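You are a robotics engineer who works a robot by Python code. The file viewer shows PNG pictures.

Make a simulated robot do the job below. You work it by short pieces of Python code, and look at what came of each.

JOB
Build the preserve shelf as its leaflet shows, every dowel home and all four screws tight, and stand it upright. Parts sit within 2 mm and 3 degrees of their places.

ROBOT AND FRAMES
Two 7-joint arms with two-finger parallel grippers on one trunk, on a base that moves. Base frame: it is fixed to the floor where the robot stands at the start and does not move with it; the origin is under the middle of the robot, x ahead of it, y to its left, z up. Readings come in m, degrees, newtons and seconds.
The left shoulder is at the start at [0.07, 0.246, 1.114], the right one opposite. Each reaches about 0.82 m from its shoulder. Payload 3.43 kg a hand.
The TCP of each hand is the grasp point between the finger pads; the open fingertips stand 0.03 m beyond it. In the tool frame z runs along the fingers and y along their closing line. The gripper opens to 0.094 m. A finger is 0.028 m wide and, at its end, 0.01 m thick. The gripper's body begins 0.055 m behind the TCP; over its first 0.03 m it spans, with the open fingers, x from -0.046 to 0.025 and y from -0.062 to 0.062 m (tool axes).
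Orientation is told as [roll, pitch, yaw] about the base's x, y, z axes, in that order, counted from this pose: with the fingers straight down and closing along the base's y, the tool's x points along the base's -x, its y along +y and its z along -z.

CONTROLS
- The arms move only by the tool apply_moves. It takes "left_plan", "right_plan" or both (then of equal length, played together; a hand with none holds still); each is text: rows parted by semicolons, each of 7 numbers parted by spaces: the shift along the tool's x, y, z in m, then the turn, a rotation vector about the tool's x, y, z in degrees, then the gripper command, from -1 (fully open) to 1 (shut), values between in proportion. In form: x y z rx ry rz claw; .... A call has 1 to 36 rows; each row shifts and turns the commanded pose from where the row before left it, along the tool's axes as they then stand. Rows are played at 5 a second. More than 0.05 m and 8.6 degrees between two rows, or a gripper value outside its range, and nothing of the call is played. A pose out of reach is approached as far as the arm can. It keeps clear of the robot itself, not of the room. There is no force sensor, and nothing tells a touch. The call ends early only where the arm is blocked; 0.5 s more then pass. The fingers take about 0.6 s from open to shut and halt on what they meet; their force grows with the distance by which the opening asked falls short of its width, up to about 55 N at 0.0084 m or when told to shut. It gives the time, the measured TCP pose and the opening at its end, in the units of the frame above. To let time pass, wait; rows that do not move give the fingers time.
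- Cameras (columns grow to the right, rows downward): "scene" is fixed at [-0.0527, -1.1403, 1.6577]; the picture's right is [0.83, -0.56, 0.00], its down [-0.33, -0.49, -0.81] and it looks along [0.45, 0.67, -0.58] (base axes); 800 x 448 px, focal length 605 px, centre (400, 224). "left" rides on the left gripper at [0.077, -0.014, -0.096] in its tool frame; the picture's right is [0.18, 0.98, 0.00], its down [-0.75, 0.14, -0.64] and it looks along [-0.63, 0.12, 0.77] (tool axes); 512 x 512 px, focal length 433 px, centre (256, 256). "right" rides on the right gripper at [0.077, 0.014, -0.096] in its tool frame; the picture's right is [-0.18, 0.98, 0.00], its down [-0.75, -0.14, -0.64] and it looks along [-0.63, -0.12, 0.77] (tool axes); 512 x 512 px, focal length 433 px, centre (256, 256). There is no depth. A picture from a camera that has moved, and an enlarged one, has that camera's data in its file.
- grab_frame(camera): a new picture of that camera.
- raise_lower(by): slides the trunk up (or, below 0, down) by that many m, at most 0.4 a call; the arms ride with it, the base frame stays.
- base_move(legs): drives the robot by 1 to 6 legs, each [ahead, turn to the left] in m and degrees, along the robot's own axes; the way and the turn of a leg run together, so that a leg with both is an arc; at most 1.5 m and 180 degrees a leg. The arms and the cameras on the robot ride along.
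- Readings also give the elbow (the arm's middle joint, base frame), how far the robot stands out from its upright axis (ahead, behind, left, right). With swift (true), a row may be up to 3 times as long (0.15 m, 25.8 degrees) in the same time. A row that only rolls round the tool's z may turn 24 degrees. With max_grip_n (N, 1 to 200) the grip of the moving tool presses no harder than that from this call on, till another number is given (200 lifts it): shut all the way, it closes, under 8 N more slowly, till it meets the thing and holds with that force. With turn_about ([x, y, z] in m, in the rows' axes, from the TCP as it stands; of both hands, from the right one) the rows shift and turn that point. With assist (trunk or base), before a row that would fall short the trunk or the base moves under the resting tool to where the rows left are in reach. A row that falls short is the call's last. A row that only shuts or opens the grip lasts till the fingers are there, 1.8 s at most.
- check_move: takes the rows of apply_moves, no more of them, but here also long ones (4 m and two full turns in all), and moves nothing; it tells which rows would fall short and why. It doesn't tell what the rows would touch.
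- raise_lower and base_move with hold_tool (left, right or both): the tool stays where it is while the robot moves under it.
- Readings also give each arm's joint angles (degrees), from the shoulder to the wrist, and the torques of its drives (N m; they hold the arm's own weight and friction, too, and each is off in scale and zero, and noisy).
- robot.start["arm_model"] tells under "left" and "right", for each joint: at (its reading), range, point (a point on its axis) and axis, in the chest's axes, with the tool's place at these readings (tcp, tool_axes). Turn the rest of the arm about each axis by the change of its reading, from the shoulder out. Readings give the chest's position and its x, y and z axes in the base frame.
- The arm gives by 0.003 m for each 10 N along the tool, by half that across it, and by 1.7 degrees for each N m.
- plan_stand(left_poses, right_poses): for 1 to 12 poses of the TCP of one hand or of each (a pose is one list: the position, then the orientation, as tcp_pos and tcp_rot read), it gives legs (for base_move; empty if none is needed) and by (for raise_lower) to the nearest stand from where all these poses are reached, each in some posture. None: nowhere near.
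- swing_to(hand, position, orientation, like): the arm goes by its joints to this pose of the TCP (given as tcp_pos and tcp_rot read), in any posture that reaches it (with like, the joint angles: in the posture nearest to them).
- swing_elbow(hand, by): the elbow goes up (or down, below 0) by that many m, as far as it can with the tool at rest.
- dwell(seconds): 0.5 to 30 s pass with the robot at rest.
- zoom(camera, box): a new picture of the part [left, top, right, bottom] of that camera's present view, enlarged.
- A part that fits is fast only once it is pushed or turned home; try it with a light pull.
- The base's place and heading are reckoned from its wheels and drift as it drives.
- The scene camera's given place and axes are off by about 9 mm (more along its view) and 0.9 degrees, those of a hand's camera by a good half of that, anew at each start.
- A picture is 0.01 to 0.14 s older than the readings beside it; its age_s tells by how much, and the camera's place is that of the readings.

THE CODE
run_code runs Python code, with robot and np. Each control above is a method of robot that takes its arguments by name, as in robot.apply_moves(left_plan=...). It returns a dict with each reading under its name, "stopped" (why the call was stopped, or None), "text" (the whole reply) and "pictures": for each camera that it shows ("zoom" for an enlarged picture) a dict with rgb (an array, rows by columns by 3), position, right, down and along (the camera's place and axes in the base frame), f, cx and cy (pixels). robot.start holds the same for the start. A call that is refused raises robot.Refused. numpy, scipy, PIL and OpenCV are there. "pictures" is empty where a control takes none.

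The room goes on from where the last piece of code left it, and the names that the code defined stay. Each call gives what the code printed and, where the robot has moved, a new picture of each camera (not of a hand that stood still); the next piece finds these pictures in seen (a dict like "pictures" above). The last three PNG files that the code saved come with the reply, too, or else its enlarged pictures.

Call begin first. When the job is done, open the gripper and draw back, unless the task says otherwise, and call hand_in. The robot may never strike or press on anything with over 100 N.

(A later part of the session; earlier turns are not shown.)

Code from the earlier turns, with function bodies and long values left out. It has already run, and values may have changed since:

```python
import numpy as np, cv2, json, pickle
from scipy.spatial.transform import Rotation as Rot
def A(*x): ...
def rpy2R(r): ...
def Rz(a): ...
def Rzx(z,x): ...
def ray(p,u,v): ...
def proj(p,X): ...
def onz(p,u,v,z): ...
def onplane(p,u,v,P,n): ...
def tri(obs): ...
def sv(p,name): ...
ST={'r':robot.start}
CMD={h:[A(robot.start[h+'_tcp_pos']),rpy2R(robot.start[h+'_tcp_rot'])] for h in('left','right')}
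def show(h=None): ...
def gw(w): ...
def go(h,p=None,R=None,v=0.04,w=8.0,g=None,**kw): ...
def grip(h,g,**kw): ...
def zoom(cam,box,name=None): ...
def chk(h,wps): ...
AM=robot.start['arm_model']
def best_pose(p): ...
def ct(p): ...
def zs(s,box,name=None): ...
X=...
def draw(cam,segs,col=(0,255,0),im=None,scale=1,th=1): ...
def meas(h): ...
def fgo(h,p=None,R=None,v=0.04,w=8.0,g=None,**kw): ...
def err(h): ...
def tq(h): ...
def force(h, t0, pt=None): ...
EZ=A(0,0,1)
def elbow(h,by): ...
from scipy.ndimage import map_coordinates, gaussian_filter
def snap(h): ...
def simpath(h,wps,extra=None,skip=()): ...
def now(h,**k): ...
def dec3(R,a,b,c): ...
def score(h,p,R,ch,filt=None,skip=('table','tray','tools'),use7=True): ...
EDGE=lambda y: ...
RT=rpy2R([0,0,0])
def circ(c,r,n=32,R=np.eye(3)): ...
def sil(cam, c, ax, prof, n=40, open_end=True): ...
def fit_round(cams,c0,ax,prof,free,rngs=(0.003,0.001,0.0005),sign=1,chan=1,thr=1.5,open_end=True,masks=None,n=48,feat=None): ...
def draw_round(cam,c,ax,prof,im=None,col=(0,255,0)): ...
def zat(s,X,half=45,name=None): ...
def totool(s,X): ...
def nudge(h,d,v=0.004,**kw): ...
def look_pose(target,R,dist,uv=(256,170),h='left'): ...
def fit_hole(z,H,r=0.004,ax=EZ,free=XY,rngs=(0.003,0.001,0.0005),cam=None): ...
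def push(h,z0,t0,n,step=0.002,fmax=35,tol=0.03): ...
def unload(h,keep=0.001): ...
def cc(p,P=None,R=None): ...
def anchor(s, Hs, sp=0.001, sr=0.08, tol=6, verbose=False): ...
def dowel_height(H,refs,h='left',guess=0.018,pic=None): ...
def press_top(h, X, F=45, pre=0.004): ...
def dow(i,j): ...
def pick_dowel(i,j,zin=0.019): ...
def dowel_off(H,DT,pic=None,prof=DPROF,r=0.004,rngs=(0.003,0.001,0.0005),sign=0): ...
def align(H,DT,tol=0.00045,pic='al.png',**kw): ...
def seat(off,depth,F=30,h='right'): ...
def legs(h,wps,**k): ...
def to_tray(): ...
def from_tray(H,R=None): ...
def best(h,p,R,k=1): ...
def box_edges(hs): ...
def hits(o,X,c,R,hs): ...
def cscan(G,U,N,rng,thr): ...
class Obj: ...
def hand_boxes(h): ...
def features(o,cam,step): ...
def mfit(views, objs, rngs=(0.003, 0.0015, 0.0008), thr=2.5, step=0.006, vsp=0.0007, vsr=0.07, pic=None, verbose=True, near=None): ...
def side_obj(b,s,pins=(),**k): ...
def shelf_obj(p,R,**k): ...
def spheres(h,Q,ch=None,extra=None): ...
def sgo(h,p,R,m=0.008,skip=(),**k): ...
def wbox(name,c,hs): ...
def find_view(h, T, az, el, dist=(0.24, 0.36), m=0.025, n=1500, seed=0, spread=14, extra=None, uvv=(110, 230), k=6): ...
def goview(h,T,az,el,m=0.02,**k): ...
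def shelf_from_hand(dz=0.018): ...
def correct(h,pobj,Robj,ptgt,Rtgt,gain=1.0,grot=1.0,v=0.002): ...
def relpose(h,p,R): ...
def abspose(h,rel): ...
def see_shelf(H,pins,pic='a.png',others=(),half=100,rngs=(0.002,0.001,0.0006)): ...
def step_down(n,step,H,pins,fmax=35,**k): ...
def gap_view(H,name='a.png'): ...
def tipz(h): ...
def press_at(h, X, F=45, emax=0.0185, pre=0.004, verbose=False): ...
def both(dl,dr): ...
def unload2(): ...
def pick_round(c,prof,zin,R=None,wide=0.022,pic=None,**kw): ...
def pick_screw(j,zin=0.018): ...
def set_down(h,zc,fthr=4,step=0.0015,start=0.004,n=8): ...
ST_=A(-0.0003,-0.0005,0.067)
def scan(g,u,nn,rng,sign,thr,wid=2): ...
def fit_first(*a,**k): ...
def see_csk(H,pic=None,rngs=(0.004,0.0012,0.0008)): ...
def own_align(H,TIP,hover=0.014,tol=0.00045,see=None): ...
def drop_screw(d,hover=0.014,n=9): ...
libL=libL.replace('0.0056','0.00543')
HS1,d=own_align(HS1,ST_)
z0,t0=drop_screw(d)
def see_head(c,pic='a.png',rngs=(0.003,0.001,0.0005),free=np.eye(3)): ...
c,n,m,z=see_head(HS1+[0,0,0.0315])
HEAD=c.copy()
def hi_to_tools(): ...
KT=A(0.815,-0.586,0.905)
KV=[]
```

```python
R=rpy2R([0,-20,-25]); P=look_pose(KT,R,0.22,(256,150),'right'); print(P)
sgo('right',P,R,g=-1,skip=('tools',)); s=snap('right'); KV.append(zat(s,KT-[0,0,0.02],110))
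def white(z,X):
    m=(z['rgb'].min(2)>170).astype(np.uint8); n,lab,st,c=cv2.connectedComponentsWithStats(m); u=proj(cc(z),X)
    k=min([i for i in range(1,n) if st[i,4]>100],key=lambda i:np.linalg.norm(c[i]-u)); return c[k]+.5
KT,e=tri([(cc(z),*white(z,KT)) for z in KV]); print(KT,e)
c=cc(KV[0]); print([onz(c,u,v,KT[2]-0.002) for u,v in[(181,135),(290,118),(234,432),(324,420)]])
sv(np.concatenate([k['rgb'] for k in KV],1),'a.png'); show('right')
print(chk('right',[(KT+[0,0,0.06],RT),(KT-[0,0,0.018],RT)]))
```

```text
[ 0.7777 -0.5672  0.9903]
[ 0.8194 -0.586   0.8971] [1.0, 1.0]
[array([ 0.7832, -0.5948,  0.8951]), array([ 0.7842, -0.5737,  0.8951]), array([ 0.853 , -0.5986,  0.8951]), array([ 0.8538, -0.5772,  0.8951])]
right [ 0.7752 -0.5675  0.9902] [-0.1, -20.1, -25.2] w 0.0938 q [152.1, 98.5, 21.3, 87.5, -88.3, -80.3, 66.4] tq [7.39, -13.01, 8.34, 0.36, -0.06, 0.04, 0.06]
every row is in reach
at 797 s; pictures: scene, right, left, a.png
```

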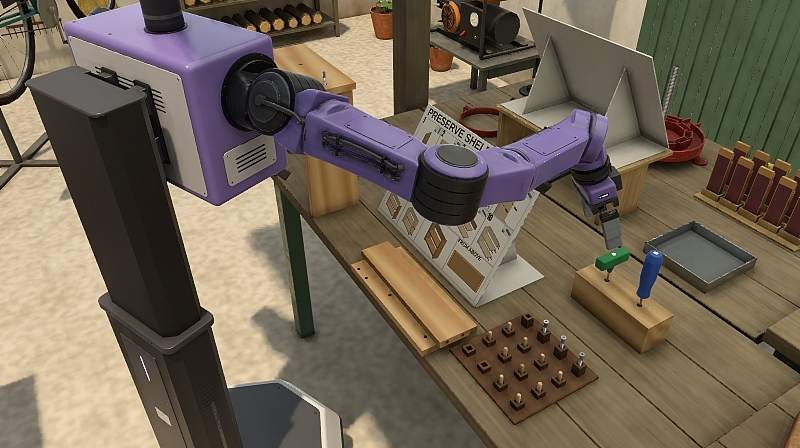

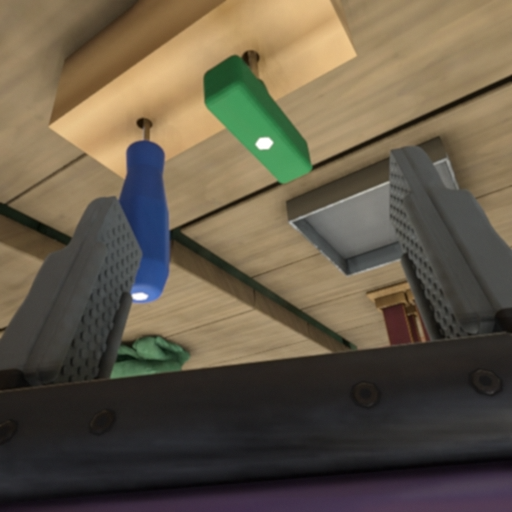

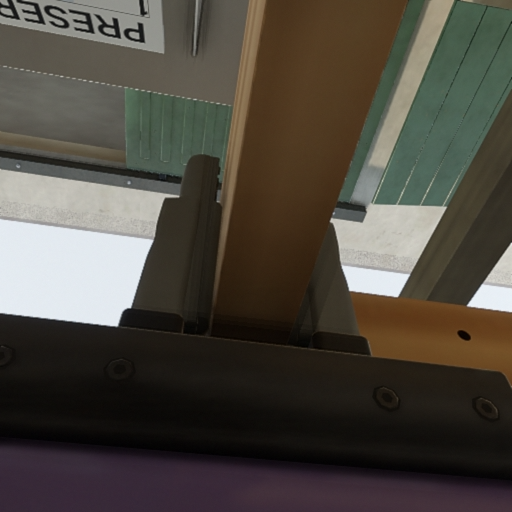

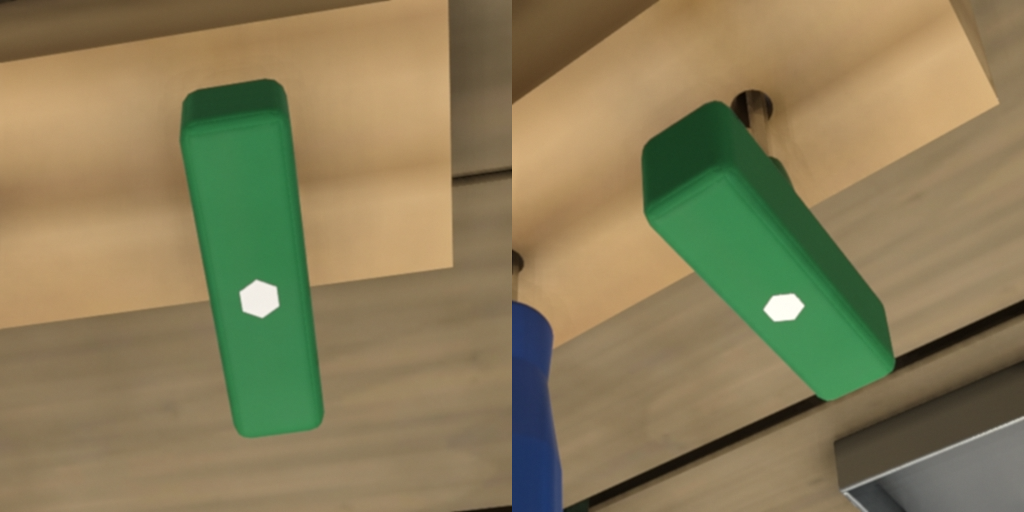

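```python
RK=rpy2R([0,0,-3]); print(now('right'))
sgo('right',[0.78,-0.58,1.0],RK,skip=('tools',),g=gw(0.045)); elbow('right',0.12)
sgo('right',KT+[0,0,0.05],RK,skip=('tools',)); show('right'); print(now('right'))
def key_center(zt):
    s=snap('right'); z=zat(s,KT,45); X=onz(cc(z),*white(z,KT),KT[2]); t=totool(s,X); print(X,(t*1000).round(1))
    nudge('right',RK@A(t[0]*.8,(t[1]+0.0005)*.8,t[2]-zt),v=0.008)
key_center(0.03); key_center(0.0); key_center(-0.015); 
s=snap('right'); z=zat(s,KT,45); X=onz(cc(z),*white(z,KT),KT[2]); print(totool(s,X)); show('right'); print(now('right'))
```

```text
{'leaflet': 0.025, 'table': 0.18, 'tray': 0.157, 'tools': 0.001, 'post': 0.892, 'riser': 0.216, 'bench': 0.329, 's1': 0.25, 'asm_top': 0.444, 'asm_v': 0.463, 'chest': 0.234, 'col': 0.274, 'other': 0.424}
right q [133.7, 50.1, -15.5, 64.0, -4.7, -65.5, 5.1] elbow [0.4989, -0.4893, 1.3544] (array([-2.8599, -0.5768, -1.1486]), array([ 0.0234, -0.1723, -0.1698]))
right [ 0.8153 -0.586   0.9473] [0.1, -0.1, -3.2] w 0.0449 q [106.3, 50.0, 1.2, 40.5, 4.4, -71.9, 2.6] tq [13.62, -4.2, 1.38, -6.84, -0.04, 0.05, 0.02]
{'leaflet': 0.045, 'table': 0.134, 'tray': 0.154, 'tools': -0.048, 'post': 0.886, 'riser': 0.186, 'bench': 0.304, 's1': 0.269, 'asm_top': 0.385, 'asm_v': 0.404, 'chest': 0.204, 'col': 0.252, 'other': 0.378}
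[ 0.8191 -0.5855  0.8971] [-2.8  0.3 50. ]
Traceback (most recent call last):
  File "code129", line 8, in <module>
    key_center(0.03); key_center(0.0); key_center(-0.015);
                      ~~~~~~~~~~^^^^^
  File "code129", line 6, in key_center
    s=snap('right'); z=zat(s,KT,45); X=onz(cc(z),*white(z,KT),KT[2]); t=totool(s,X); print(X,(t*1000).round(1))
                                                  ~~~~~^^^^^^
  File "code128", line 6, in white
    k=min([i for i in range(1,n) if st[i,4]>100],key=lambda i:np.linalg.norm(c[i]-u)); return c[k]+.5
ValueError: min() iterable argument is empty
at 802 s; pictures: scene, right, left, 1276_zoom.png, 1279_zoom.png
```

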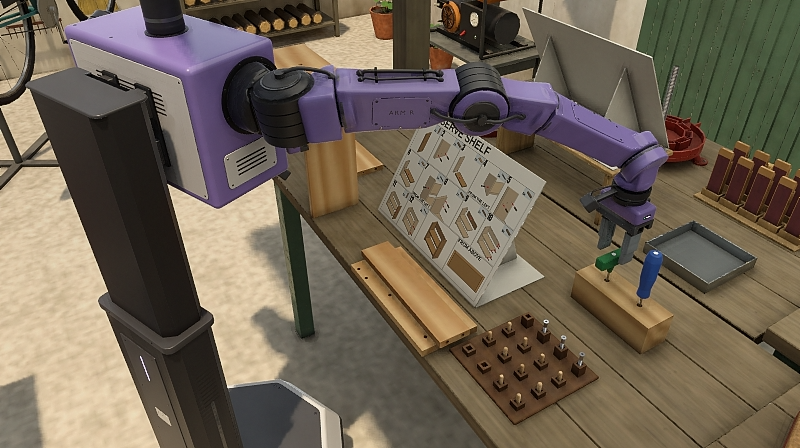

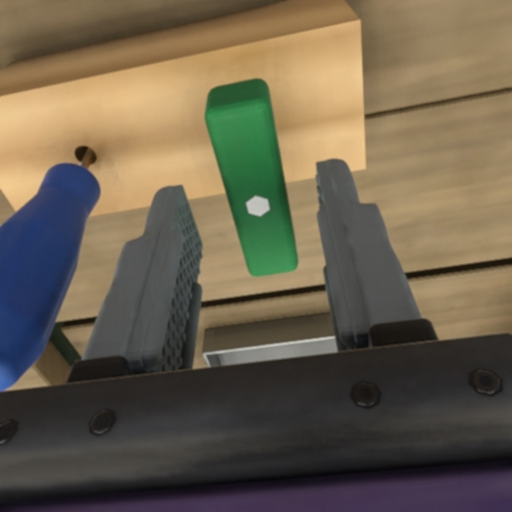

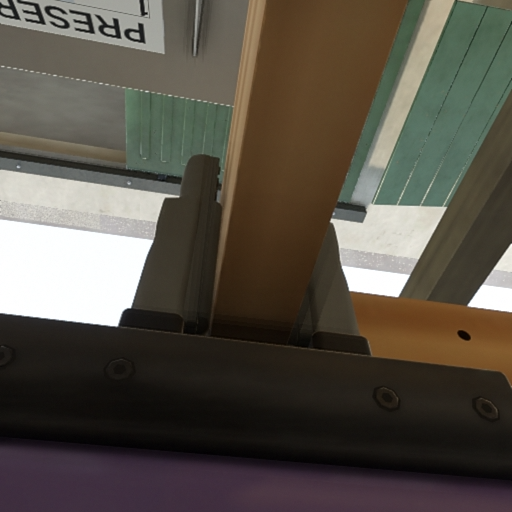

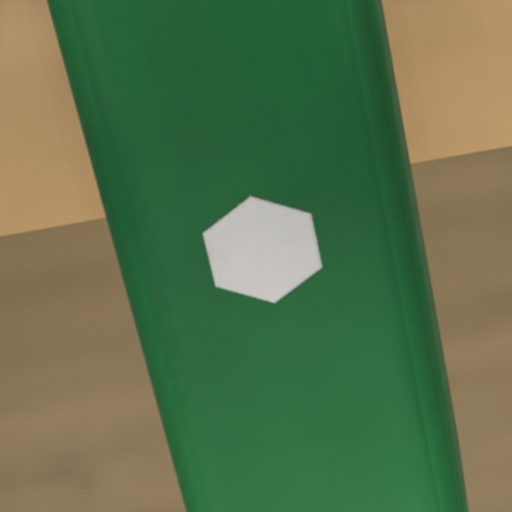

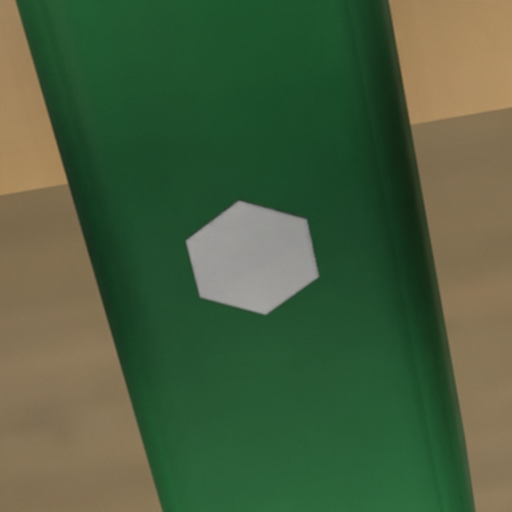

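```python
import time, inspect
import os,glob
L=sorted(glob.glob('/workdir/runs/start0/lib*.py'))
print([os.path.basename(f) for f in L])
import io
txt=''.join('#####%s\n%s'%(os.path.basename(f),open(f).read()) for f in L[4:])
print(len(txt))
open('alllib.txt','w').write(txt)
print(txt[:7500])
```

```text
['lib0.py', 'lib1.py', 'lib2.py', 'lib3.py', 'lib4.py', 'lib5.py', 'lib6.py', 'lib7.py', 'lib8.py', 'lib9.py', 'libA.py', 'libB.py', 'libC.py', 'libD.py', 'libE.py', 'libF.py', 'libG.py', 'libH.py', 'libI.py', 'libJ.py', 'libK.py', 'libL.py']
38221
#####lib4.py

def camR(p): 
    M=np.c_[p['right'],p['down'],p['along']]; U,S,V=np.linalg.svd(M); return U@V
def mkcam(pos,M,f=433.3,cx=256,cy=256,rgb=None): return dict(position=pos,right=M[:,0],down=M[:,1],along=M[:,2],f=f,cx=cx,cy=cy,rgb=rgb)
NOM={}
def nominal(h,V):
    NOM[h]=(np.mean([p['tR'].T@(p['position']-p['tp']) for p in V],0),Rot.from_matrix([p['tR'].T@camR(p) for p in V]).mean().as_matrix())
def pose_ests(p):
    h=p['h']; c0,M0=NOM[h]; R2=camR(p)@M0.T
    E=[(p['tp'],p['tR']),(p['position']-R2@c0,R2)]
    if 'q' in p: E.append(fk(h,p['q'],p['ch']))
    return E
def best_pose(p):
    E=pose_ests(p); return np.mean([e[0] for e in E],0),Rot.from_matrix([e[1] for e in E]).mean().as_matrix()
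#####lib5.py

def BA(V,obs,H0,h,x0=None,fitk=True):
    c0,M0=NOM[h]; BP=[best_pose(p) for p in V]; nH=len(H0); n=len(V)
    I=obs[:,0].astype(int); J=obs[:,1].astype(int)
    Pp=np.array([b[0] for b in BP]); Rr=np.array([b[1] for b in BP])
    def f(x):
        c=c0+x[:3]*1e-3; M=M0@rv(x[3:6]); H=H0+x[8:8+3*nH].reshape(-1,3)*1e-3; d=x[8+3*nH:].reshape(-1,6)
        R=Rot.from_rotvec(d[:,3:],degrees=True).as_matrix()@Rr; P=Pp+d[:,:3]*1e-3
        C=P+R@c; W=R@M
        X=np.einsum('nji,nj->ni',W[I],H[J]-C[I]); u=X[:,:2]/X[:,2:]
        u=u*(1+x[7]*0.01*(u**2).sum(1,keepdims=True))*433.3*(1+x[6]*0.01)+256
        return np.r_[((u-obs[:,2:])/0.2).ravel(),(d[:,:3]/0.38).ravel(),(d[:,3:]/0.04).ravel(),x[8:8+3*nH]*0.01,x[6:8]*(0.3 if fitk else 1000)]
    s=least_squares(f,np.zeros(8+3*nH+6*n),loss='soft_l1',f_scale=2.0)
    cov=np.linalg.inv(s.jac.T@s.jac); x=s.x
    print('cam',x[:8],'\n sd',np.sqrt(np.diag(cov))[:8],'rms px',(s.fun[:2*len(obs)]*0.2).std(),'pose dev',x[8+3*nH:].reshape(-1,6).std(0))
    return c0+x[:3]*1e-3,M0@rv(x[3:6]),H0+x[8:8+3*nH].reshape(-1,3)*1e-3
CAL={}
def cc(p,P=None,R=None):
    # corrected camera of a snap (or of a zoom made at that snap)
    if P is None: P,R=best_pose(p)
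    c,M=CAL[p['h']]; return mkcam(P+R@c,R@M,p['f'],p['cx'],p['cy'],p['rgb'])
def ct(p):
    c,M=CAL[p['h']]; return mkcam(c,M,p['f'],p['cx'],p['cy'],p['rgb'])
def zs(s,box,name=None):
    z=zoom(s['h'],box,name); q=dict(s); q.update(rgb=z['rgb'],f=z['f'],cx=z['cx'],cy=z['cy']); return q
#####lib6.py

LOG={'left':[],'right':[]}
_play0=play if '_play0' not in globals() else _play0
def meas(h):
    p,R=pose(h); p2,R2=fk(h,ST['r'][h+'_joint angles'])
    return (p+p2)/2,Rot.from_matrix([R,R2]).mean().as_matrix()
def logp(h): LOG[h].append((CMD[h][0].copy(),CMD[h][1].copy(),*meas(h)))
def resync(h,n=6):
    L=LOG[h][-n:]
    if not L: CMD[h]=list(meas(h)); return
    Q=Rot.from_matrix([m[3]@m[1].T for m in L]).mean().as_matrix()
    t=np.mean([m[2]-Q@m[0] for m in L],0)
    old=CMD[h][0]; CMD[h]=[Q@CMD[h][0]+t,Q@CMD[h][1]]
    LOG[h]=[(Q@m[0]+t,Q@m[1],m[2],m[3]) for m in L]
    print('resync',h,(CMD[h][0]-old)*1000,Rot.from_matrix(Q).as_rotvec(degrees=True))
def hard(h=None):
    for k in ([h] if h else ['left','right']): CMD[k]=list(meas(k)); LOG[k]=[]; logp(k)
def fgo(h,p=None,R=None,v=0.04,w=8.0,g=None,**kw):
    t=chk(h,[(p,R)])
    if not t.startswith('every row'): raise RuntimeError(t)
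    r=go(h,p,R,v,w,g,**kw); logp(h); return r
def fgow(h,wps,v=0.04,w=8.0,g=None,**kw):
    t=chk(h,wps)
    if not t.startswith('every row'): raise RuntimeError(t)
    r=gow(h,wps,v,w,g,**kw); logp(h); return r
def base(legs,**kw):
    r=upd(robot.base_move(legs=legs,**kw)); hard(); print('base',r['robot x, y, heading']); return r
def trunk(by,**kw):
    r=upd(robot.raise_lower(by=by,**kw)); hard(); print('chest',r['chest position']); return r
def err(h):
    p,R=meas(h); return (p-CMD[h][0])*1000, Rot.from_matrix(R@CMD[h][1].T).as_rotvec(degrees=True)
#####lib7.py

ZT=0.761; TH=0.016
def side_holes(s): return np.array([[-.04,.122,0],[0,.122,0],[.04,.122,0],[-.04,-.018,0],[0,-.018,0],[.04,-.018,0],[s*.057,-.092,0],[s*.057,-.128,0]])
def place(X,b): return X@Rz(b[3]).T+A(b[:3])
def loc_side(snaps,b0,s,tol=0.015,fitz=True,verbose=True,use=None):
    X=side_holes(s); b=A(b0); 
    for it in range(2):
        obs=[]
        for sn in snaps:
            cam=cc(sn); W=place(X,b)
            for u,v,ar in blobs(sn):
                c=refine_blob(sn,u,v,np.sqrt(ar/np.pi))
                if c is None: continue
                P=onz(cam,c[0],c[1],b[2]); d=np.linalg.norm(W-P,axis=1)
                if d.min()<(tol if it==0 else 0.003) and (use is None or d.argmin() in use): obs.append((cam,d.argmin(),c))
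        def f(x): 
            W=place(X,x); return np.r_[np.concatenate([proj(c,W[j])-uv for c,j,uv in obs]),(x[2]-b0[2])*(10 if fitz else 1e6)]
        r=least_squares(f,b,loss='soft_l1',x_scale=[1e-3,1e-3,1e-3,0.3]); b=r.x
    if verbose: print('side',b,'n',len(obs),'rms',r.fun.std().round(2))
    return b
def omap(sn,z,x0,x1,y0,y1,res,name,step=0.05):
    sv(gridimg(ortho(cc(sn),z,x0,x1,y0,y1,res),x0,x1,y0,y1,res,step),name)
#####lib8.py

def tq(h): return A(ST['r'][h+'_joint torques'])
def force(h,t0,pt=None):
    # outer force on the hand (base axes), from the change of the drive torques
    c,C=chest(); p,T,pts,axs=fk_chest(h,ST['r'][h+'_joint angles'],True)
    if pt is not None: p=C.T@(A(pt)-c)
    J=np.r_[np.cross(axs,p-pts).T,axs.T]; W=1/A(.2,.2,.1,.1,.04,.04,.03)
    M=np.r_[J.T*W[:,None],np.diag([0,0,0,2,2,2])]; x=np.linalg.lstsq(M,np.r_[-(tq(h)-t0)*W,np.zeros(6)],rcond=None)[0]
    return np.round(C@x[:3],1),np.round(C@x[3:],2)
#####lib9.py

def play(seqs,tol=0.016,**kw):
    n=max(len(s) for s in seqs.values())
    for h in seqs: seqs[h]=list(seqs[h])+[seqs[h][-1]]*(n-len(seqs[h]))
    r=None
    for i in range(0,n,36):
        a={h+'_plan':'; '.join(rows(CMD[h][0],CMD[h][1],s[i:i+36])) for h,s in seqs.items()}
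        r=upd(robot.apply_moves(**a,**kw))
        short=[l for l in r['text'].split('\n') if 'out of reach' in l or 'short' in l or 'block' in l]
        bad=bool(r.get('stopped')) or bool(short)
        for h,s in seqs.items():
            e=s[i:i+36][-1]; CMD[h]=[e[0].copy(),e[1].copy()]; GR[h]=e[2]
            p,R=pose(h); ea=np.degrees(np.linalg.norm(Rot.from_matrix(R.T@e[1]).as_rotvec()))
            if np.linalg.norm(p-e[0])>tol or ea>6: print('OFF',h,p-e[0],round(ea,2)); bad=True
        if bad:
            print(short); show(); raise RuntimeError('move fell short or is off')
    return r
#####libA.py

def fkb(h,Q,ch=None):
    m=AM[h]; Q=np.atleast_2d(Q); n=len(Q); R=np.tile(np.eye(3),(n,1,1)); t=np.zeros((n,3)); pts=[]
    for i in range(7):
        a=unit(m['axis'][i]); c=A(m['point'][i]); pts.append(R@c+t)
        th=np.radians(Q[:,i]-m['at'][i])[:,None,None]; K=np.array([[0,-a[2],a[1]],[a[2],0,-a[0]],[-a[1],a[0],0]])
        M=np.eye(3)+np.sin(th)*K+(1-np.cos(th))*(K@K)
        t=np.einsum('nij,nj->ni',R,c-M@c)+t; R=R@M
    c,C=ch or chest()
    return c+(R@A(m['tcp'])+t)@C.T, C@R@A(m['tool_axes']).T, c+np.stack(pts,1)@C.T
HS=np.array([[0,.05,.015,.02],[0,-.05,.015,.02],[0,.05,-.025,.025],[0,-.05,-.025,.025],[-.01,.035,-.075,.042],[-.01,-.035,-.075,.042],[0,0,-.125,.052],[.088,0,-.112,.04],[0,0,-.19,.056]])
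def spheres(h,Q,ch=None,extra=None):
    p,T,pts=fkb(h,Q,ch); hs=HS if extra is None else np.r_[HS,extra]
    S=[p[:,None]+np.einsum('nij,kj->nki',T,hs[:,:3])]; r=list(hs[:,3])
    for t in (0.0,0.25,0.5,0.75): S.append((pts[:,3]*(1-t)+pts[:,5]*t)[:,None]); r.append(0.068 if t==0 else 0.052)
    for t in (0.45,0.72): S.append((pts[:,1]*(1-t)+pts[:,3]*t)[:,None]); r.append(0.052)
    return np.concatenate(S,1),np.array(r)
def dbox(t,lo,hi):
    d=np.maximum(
at 802 s; pictures: none, as the robot has not moved
```

```python
def white(z,X):
    m=(z['rgb'].min(2)>100).astype(np.uint8); n,lab,st,c=cv2.connectedComponentsWithStats(m); u=proj(cc(z),X)
    k=min([i for i in range(1,n) if st[i,4]>100],key=lambda i:np.linalg.norm(c[i]-u)); print('blob',st[k]); return c[k]+.5
s=snap('right'); z=zat(s,KT,45); sv(np.concatenate([s['rgb'],z['rgb']],1),'a.png')
X=onz(cc(z),*white(z,KT),KT[2]); print(X,KT,totool(s,X)*1000); show('right')
```

```text
blob [  186   201   133   114 10741]
[ 0.8195 -0.5863  0.8971] [ 0.8194 -0.586   0.8971] [-0.5075  0.8148 29.8465]
right [ 0.8198 -0.5878  0.9276] [0.1, -0.1, -3.1] w 0.0449 q [99.4, 49.4, 4.4, 35.6, 6.8, -72.0, 1.4] tq [13.45, -3.02, 1.05, -7.21, 0.14, -0.03, 0.03]
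at 802 s; pictures: a.png
```

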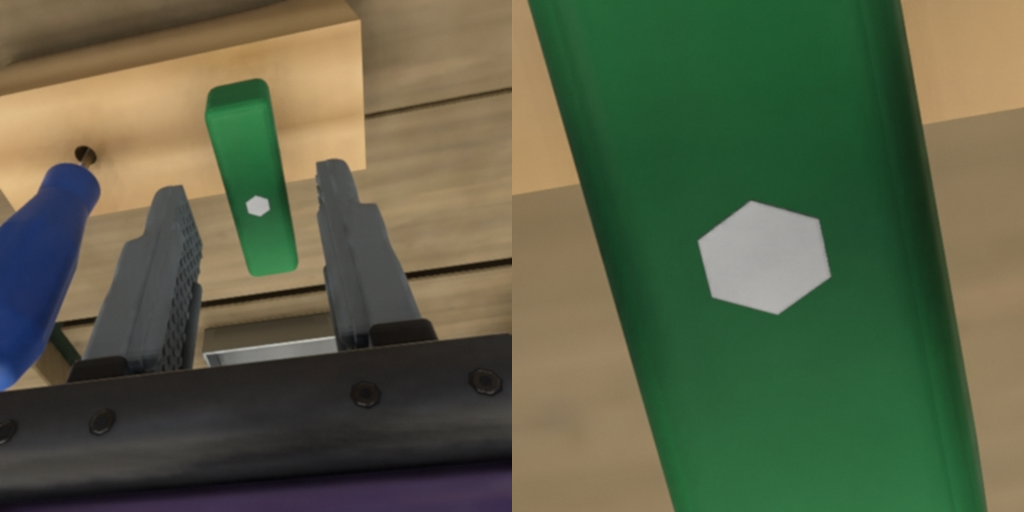

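```python
key_center(0.015)
key_center(0.0)
s=snap('right'); z=zat(s,KT,45); X=onz(cc(z),*white(z,KT),KT[2]); t=totool(s,X); print(t*1000)
sv(np.concatenate([s['rgb'],z['rgb']],1),'a.png'); show('right'); print(now('right'))
```

```text
blob [  186   201   133   114 10833]
[ 0.8195 -0.5863  0.8971] [-0.5  0.8 29.8]
blob [  183   189   143   117 11914]
[ 0.8188 -0.586   0.8971] [ 0.8  0.2 14.6]
blob [  187   203   153   118 12798]
[-0.1995 -0.4525  0.8421]
right [ 0.8197 -0.5856  0.8984] [0.0, -0.1, -3.2] w 0.0449 q [90.3, 48.2, 8.4, 29.0, 10.3, -72.3, 0.2] tq [13.77, -0.63, 0.67, -7.26, 0.13, -0.07, 0.03]
{'leaflet': 0.043, 'table': 0.085, 'tray': 0.13, 'tools': -0.066, 'post': 0.874, 'riser': 0.184, 'bench': 0.304, 's1': 0.237, 'asm_top': 0.372, 'asm_v': 0.391, 'chest': 0.2, 'col': 0.257, 'other': 0.362}
at 803 s; pictures: scene, right, left, a.png
```

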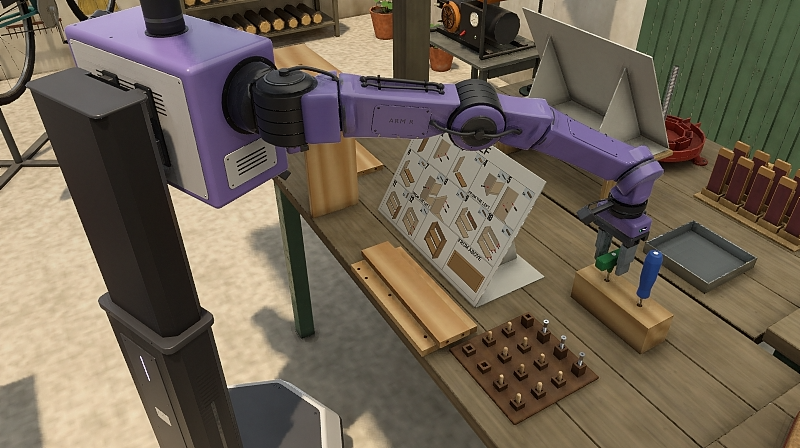

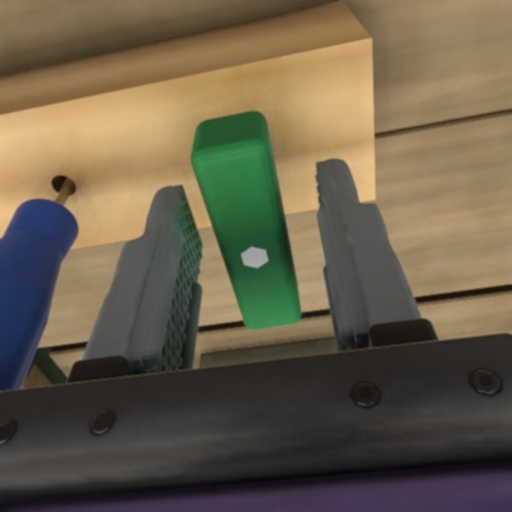

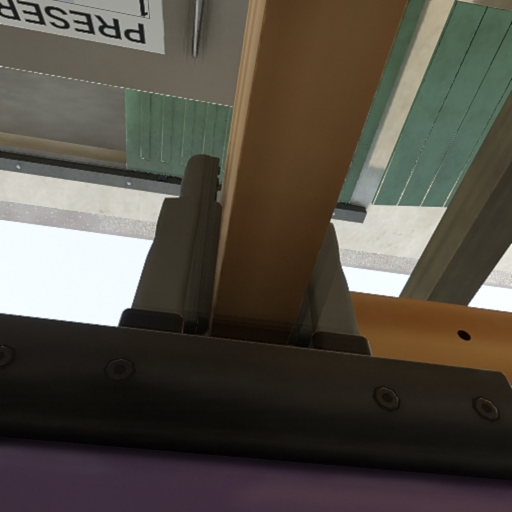

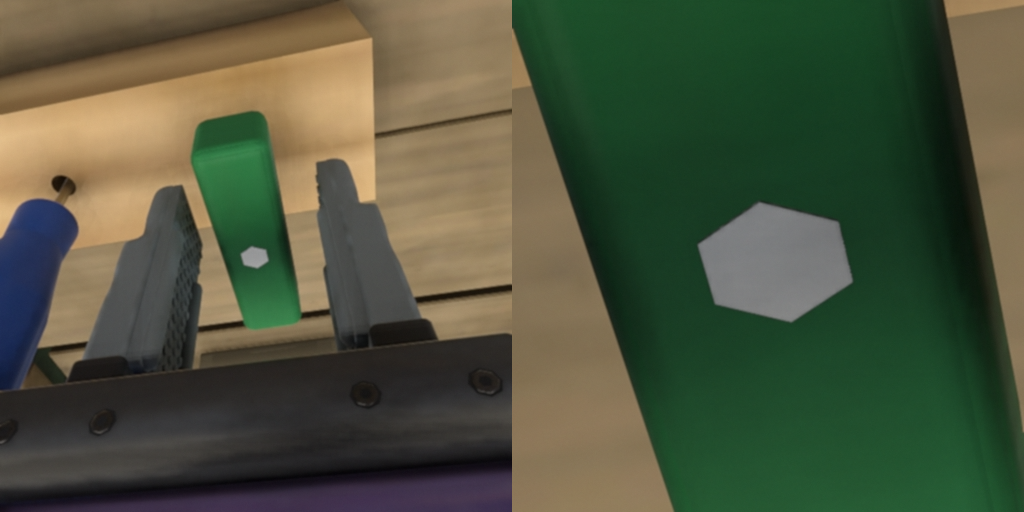

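```python
print(AM['right']['range'])
tgt=CMD['right'][0]+RK@A(0,0,0.0158)
print(chk('right',[(tgt,None)]))
fgo('right',tgt,None,v=0.006)
s=snap('right'); z=zat(s,KT,45); X=onz(cc(z),*white(z,KT),KT[2]); t=totool(s,X); print(t*1000)
grip('right',1,max_grip_n=200); go('right')
s=snap('right'); z=zat(s,KT,45); X=onz(cc(z),*white(z,KT),KT[2]); t=totool(s,X); print(t*1000)
sv(np.concatenate([s['rgb'],z['rgb']],1),'a.png'); show('right'); print(err('right'))
KPICK=(CMD['right'][0].copy(),CMD['right'][1].copy(),meas('right'))
```

```text
[[-66.0, 170.0], [-23.0, 147.0], [-147.0, 147.0], [2.0, 144.0], [-164.0, 164.0], [-164.0, 164.0], [-172.0, 172.0]]
every row is in reach
blob [  173   189   166   112 12433]
[ -0.5508  -0.616  -15.9613]
blob [  192   182   162   119 12994]
[ -0.4395   0.0559 -16.0316]
right [ 0.8183 -0.5853  0.8818] [0.0, 0.0, -3.2] w 0.0256 q [83.7, 47.1, 11.2, 23.3, 13.1, -73.7, -0.3] tq [13.96, 1.51, 0.13, -7.0, 0.05, 0.02, 0.09]
(array([-3.2035, -1.2773, -0.5253]), array([-0.0287,  0.0039, -0.1422]))
at 806 s; pictures: scene, right, left, a.png
```

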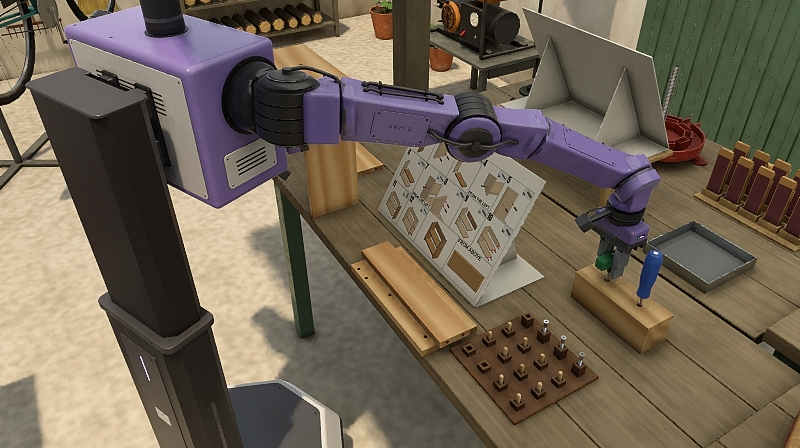

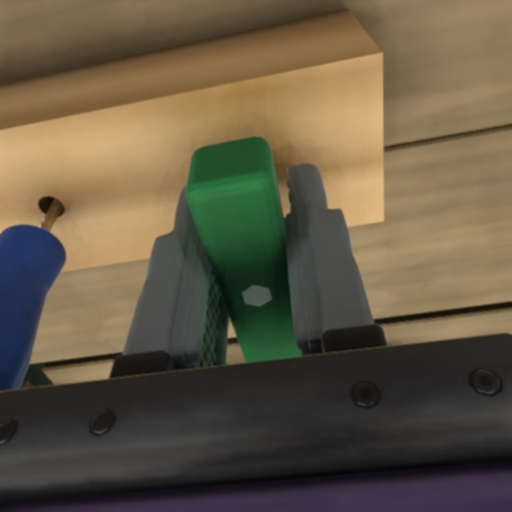

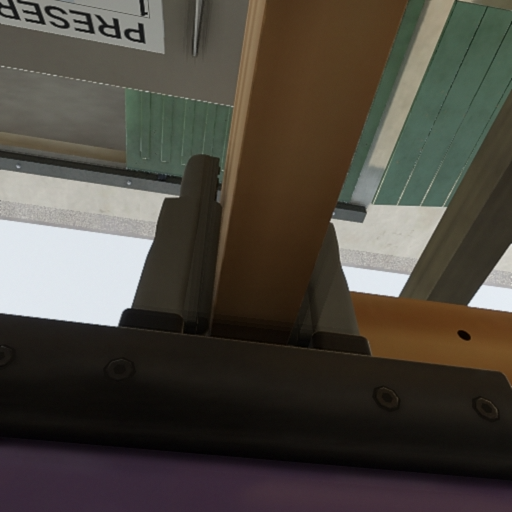

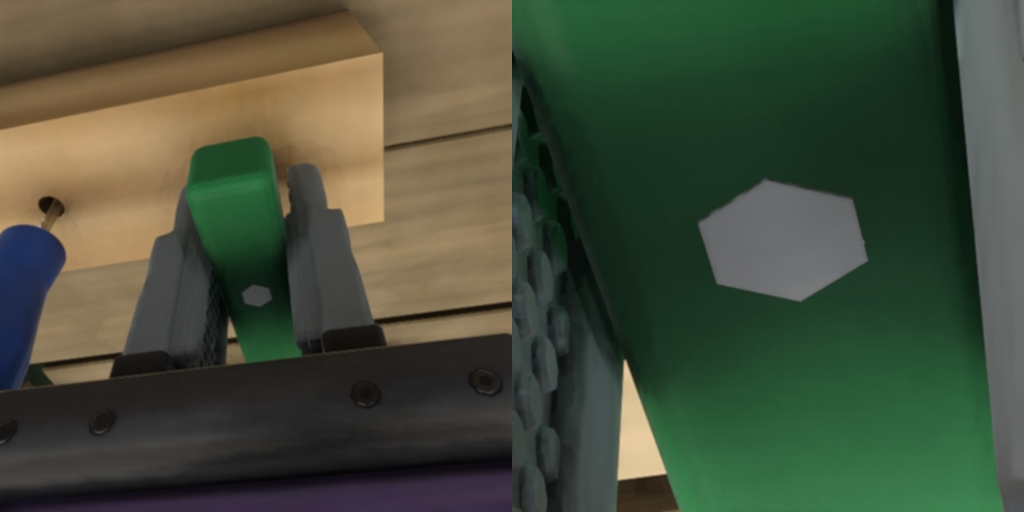

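```python
t0=tq('right')
for k in range(3):
    fgo('right',CMD['right'][0]+[0,0,0.02],None,v=0.005); print(force('right',t0),err('right')[0])
fgo('right',CMD['right'][0]+[0,0,0.045],None,v=0.008)
s=snap('right'); c=ct(s); u=proj(c,A(0,0,0.1)); z=zs(s,[u[0]-60,u[1]-60,u[0]+60,u[1]+60]); 
sv(np.concatenate([s['rgb'],z['rgb']],1),'a.png'); show('right')
```

```text
(array([ 0.9, -3.2, -1.2]), array([ 0.77,  0.29, -0.04])) [-2.9151 -1.3735  0.0272]
(array([-9.6, -1.3,  1.8]), array([ 0.22, -1.86, -0.01])) [-2.2668  0.2815 -0.9198]
(array([-4.2, -5.7, -0.4]), array([ 1.23, -0.92,  0.04])) [-2.1359 -1.5537 -1.4538]
right [ 0.8197 -0.5856  0.9861] [0.1, -0.1, -3.2] w 0.0254 q [114.3, 49.8, -2.5, 43.7, 3.1, -74.7, 4.8] tq [14.46, -6.48, 1.16, -6.77, 0.05, -0.05, 0.11]
at 811 s; pictures: scene, right, a.png
```

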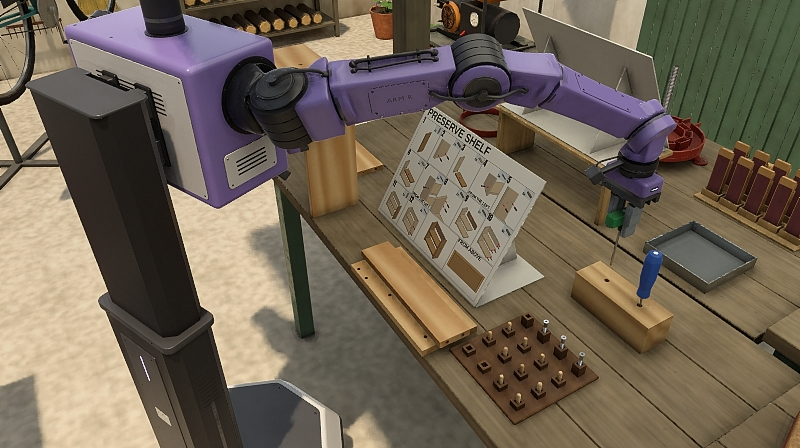

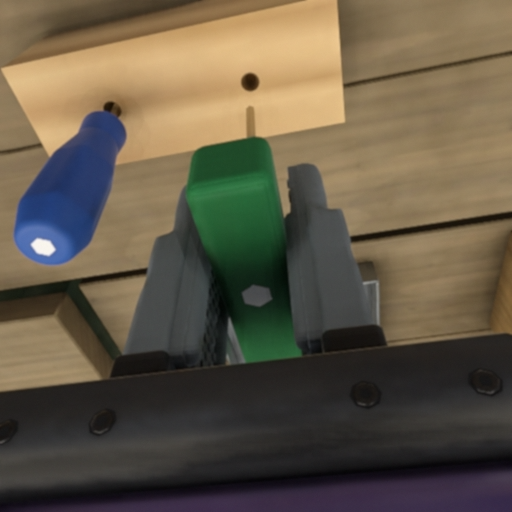

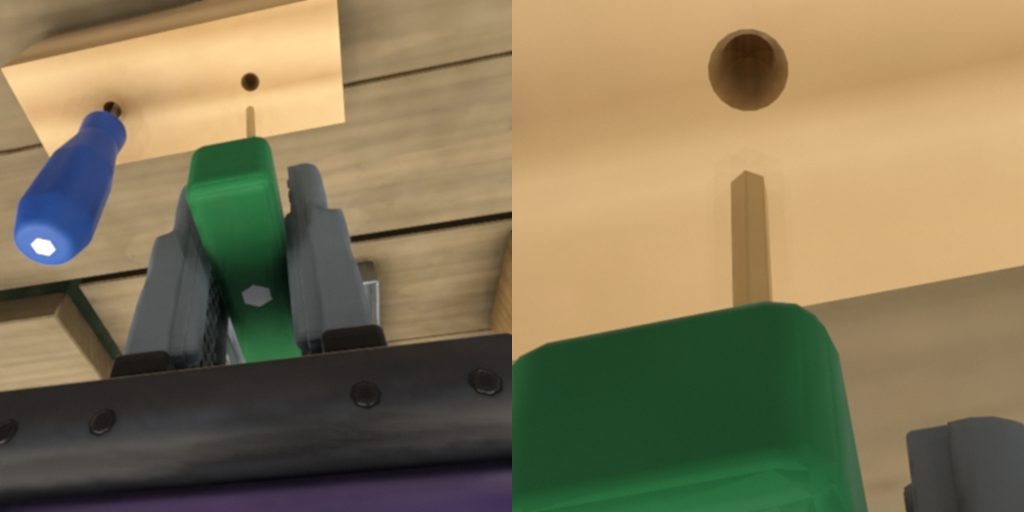

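```python
c=ct(z)
print(onplane(c,235.5,170,A(0.0019,0,0),A(1,0,0))*1000, onplane(c,219,182,A(0.00075,0,0),A(1,0,0))*1000, onplane(c,252,177,A(0.00075,0,0),A(1,0,0))*1000)
print(onplane(c,221,305,A(0.00075,0,0),A(1,0,0))*1000, onplane(c,259,301,A(0.00075,0,0),A(1,0,0))*1000)
sK0=s; zK0=z
print('hole',onz(cc(z),236.5,69.5,0.84))
z1=zoom('scene',[570,180,680,290],'b.png'); print(z1['f'],z1['rgb'].shape)
u=proj(ct(s),A(0,0,0.103)); z2=zs(s,[u[0]-22,u[1]-22,u[0]+22,u[1]+22],'a.png')
```

```text
[  1.9     -2.1117 122.1608] [  0.75    -4.4171 122.3189] [  0.75    -0.2659 121.9334]
[ 0.75   -3.7873 87.0386] [ 0.75    0.4221 86.3274]
hole [ 0.813  -0.5864  0.84  ]
2462.6 (448, 800, 3)
at 811 s; pictures: b.png, a.png
```

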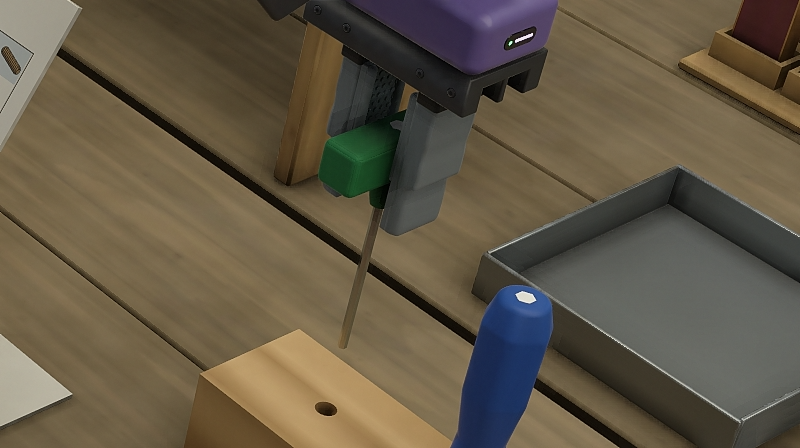

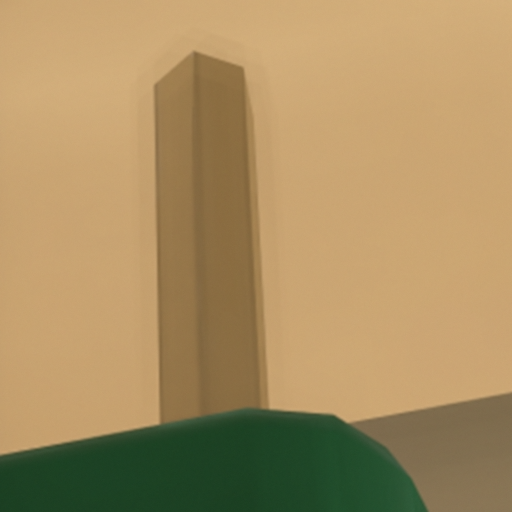

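```python
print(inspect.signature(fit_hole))
VK=[]; P0=CMD['right'][0].copy()
def hole_uv(s,guess):
    z=zat(s,guess,43); g=gaussian_filter(z['rgb'][...,0].astype(float),1); u=proj(cc(z),guess)
    bg=np.percentile(g,85); m=(g<bg*0.8).astype(np.uint8); m=cv2.morphologyEx(m,cv2.MORPH_OPEN,np.ones((41,41),np.uint8)*0+cv2.getStructuringElement(cv2.MORPH_ELLIPSE,(41,41)))
    n,lab,st,c=cv2.connectedComponentsWithStats(m); k=min(range(1,n),key=lambda i:np.linalg.norm(c[i]-u)); return z,c[k]+.5,st[k]
G=A(0.815,-0.5864,0.835); obs=[]; ims=[]
for d in ([0,0,0],[-0.03,0.06,0.0],[-0.06,0.0,0.0]):
    fgo('right',P0+d,None,v=0.015); s=snap('right'); z,uv,st=hole_uv(s,G); print(uv,st); obs.append((cc(z),*uv)); ims.append(z['rgb']); VK.append((s,z))
KH,r=tri(obs); print(KH,r)
sv(np.concatenate(ims,1),'a.png')
fgo('right',P0,None,v=0.015)
```

```text
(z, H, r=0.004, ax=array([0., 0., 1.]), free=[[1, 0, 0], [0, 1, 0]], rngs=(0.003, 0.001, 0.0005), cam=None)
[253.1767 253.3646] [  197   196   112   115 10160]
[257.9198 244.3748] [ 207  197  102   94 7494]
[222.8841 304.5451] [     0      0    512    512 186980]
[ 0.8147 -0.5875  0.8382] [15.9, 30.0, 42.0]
at 816 s; pictures: scene, left, a.png
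```

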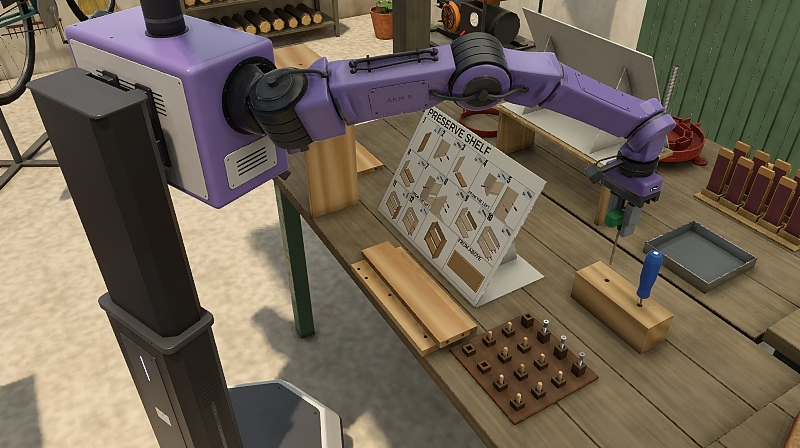

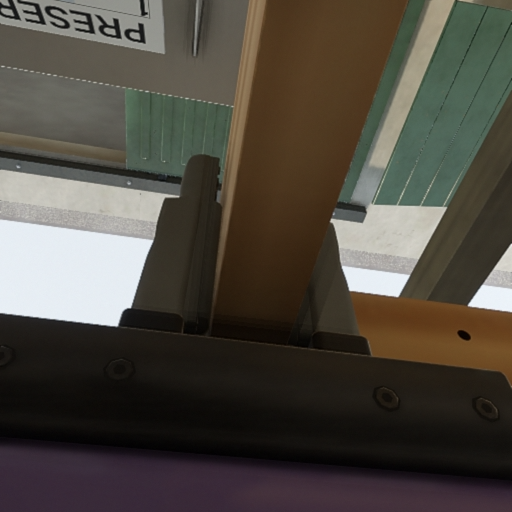

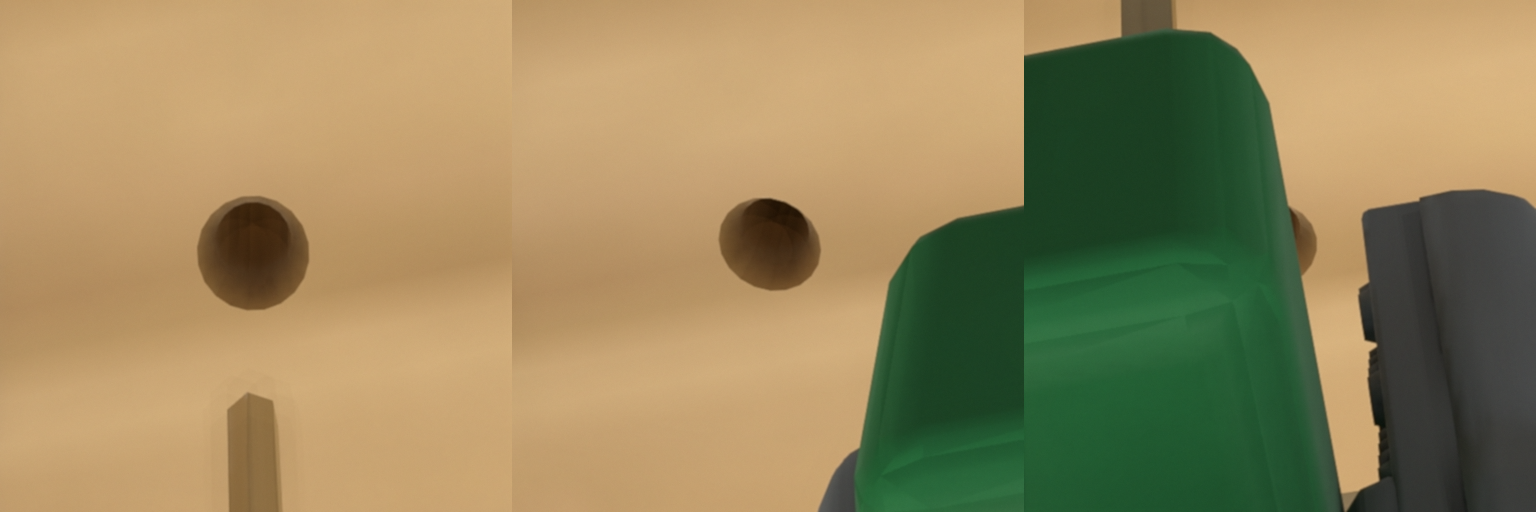

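```python
KH,r=tri(obs[:2]); print(KH,r)
s=snap('right'); z,uv,st=hole_uv(s,KH); print(uv,onz(cc(z),*uv,KH[2]))
KHn=onz(cc(z),*uv,KH[2])
z1=zoom('scene',[565,222,665,296],'b.png'); print(z1['f'],z1['cx'],z1['cy'],proj(z1,KH))
sK1,zK1=s,z; sv(z,'a.png')
```

```text
[ 0.8159 -0.5871  0.8306] [2.2, 2.0]
[252.4415 258.3842] [ 0.8161 -0.5875  0.8306]
3660.6 -901.6 12.1 [313.4267 362.4111]
at 816 s; pictures: b.png, a.png
```

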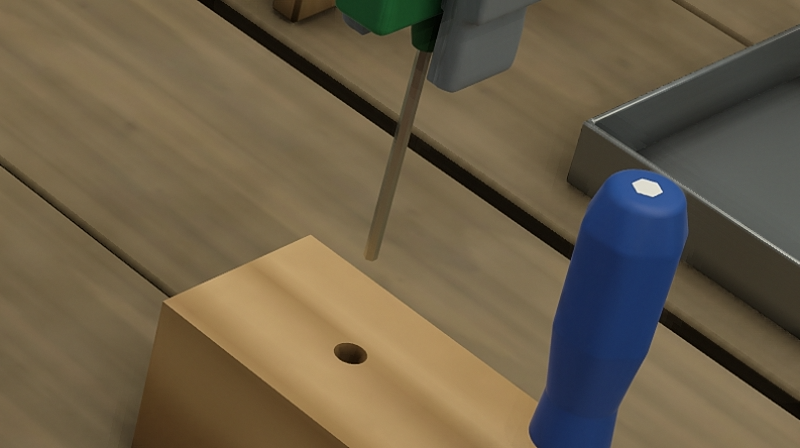

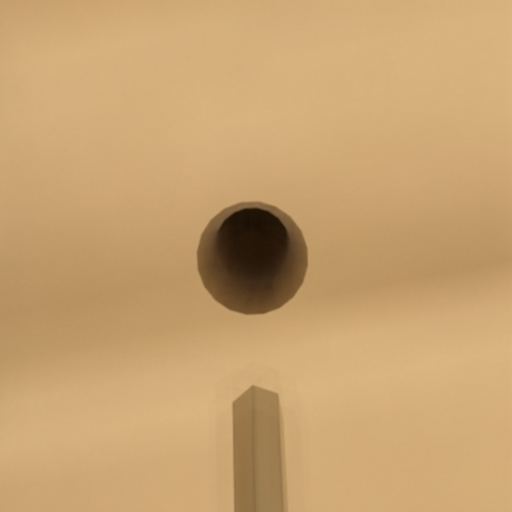

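```python
sc=dict(z1); o,d=ray(sc,350.5,353.5); sc['position']=KHn-d*((KHn-o)@d)
X,r=tri([(sc,371,256.5),(cc(zK1),258.5,411.5)]); print(X,r,totool(sK1,X)*1000)
KTIP=totool(sK1,X); KTOP=A(-0.0004,0.0,-0.016)
print('len',np.linalg.norm(KTIP-KTOP),'tilt',np.degrees(np.arctan2(KTIP[0]-KTOP[0],0.13)),np.degrees(np.arctan2(KTIP[1]-KTOP[1],0.13)))
c=ct(zK1)
for uv in [(252,385),(232.5,403),(278,393.5)]: print((onz(c,*uv,KTIP[2])-KTIP)*1000)
P,R=best_pose(sK1)
im=np.ascontiguousarray(z1['rgb'].copy())
for t in np.linspace(0.3,1,8): cv2.circle(im,tuple(proj(sc,P+R@(KTOP+(KTIP-KTOP)*t)).astype(int)),1,(255,0,0),-1)
sv(cv2.resize(im[:400,250:550],None,fx=2,fy=2,interpolation=cv2.INTER_CUBIC),'a.png')
```

```text
[ 0.8149 -0.5865  0.8731] [0.1, 0.5] [  2.5796  -1.5459 114.3463]
len 0.13038949022091675 tilt 1.312990919394179 -0.6812823811103311
[ 2.3201 -0.1283  0.    ]
[ 1.1052 -2.0667  0.    ]
[1.1871 1.9073 0.    ]
at 816 s; pictures: a.png
```

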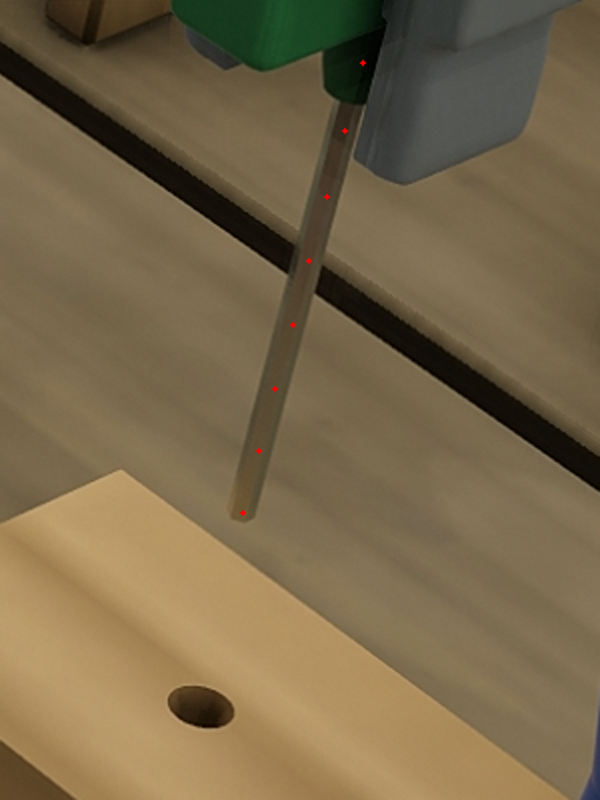

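```python
KR=Rzx(KTIP-KTOP,[1,0,0])
def keypose(P,yaw,ax=None):
    Rk=rpy2R([0,0,yaw])
    if ax is not None: Rk=Rot.align_vectors([ax],[EZ])[0].as_matrix()@Rk
    R=Rk@KR.T; return A(P)-R@KTIP,R
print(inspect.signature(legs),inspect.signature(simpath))
print(HEAD,HS1)
for p in ([0.78,-0.56,1.08],[0.70,-0.42,1.2],[0.65,-0.15,1.30]):
    print(p,simpath('right',[(A(p),RT)]))
    sgo('right',A(p),RT); print(ST['r']['right_joint angles'],ST['r']['right_elbow'],ST['r']['chest position'])
p,R=keypose(HEAD+[0,0,0.035],0); print(p,simpath('right',[(p,R)]),chk('right',[(p,R)]))
```

```text
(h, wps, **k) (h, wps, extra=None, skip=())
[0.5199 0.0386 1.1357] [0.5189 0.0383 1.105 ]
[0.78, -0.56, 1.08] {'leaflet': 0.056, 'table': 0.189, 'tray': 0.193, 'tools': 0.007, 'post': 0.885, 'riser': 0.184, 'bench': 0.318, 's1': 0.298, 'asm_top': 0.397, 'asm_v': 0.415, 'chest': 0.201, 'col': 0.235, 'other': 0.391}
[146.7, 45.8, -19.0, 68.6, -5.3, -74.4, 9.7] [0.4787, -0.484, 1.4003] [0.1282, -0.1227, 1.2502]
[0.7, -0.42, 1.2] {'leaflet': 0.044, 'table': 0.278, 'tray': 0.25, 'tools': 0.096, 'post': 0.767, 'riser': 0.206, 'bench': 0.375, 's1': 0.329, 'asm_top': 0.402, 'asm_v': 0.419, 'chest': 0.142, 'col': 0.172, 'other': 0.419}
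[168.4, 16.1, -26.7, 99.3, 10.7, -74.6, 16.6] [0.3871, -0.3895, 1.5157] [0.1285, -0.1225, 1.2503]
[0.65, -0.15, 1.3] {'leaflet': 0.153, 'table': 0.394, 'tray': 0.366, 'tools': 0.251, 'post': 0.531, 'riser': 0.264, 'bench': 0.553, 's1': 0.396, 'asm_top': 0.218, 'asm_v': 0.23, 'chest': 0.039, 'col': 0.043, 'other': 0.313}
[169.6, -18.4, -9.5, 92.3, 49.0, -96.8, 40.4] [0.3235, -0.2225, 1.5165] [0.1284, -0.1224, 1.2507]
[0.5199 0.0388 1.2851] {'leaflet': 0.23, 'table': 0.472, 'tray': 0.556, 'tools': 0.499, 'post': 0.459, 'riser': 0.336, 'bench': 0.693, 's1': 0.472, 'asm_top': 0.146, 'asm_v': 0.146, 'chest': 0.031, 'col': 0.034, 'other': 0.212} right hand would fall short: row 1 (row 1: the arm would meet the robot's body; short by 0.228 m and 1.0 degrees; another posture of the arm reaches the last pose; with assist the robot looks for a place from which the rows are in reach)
at 822 s; pictures: scene, right, left
```

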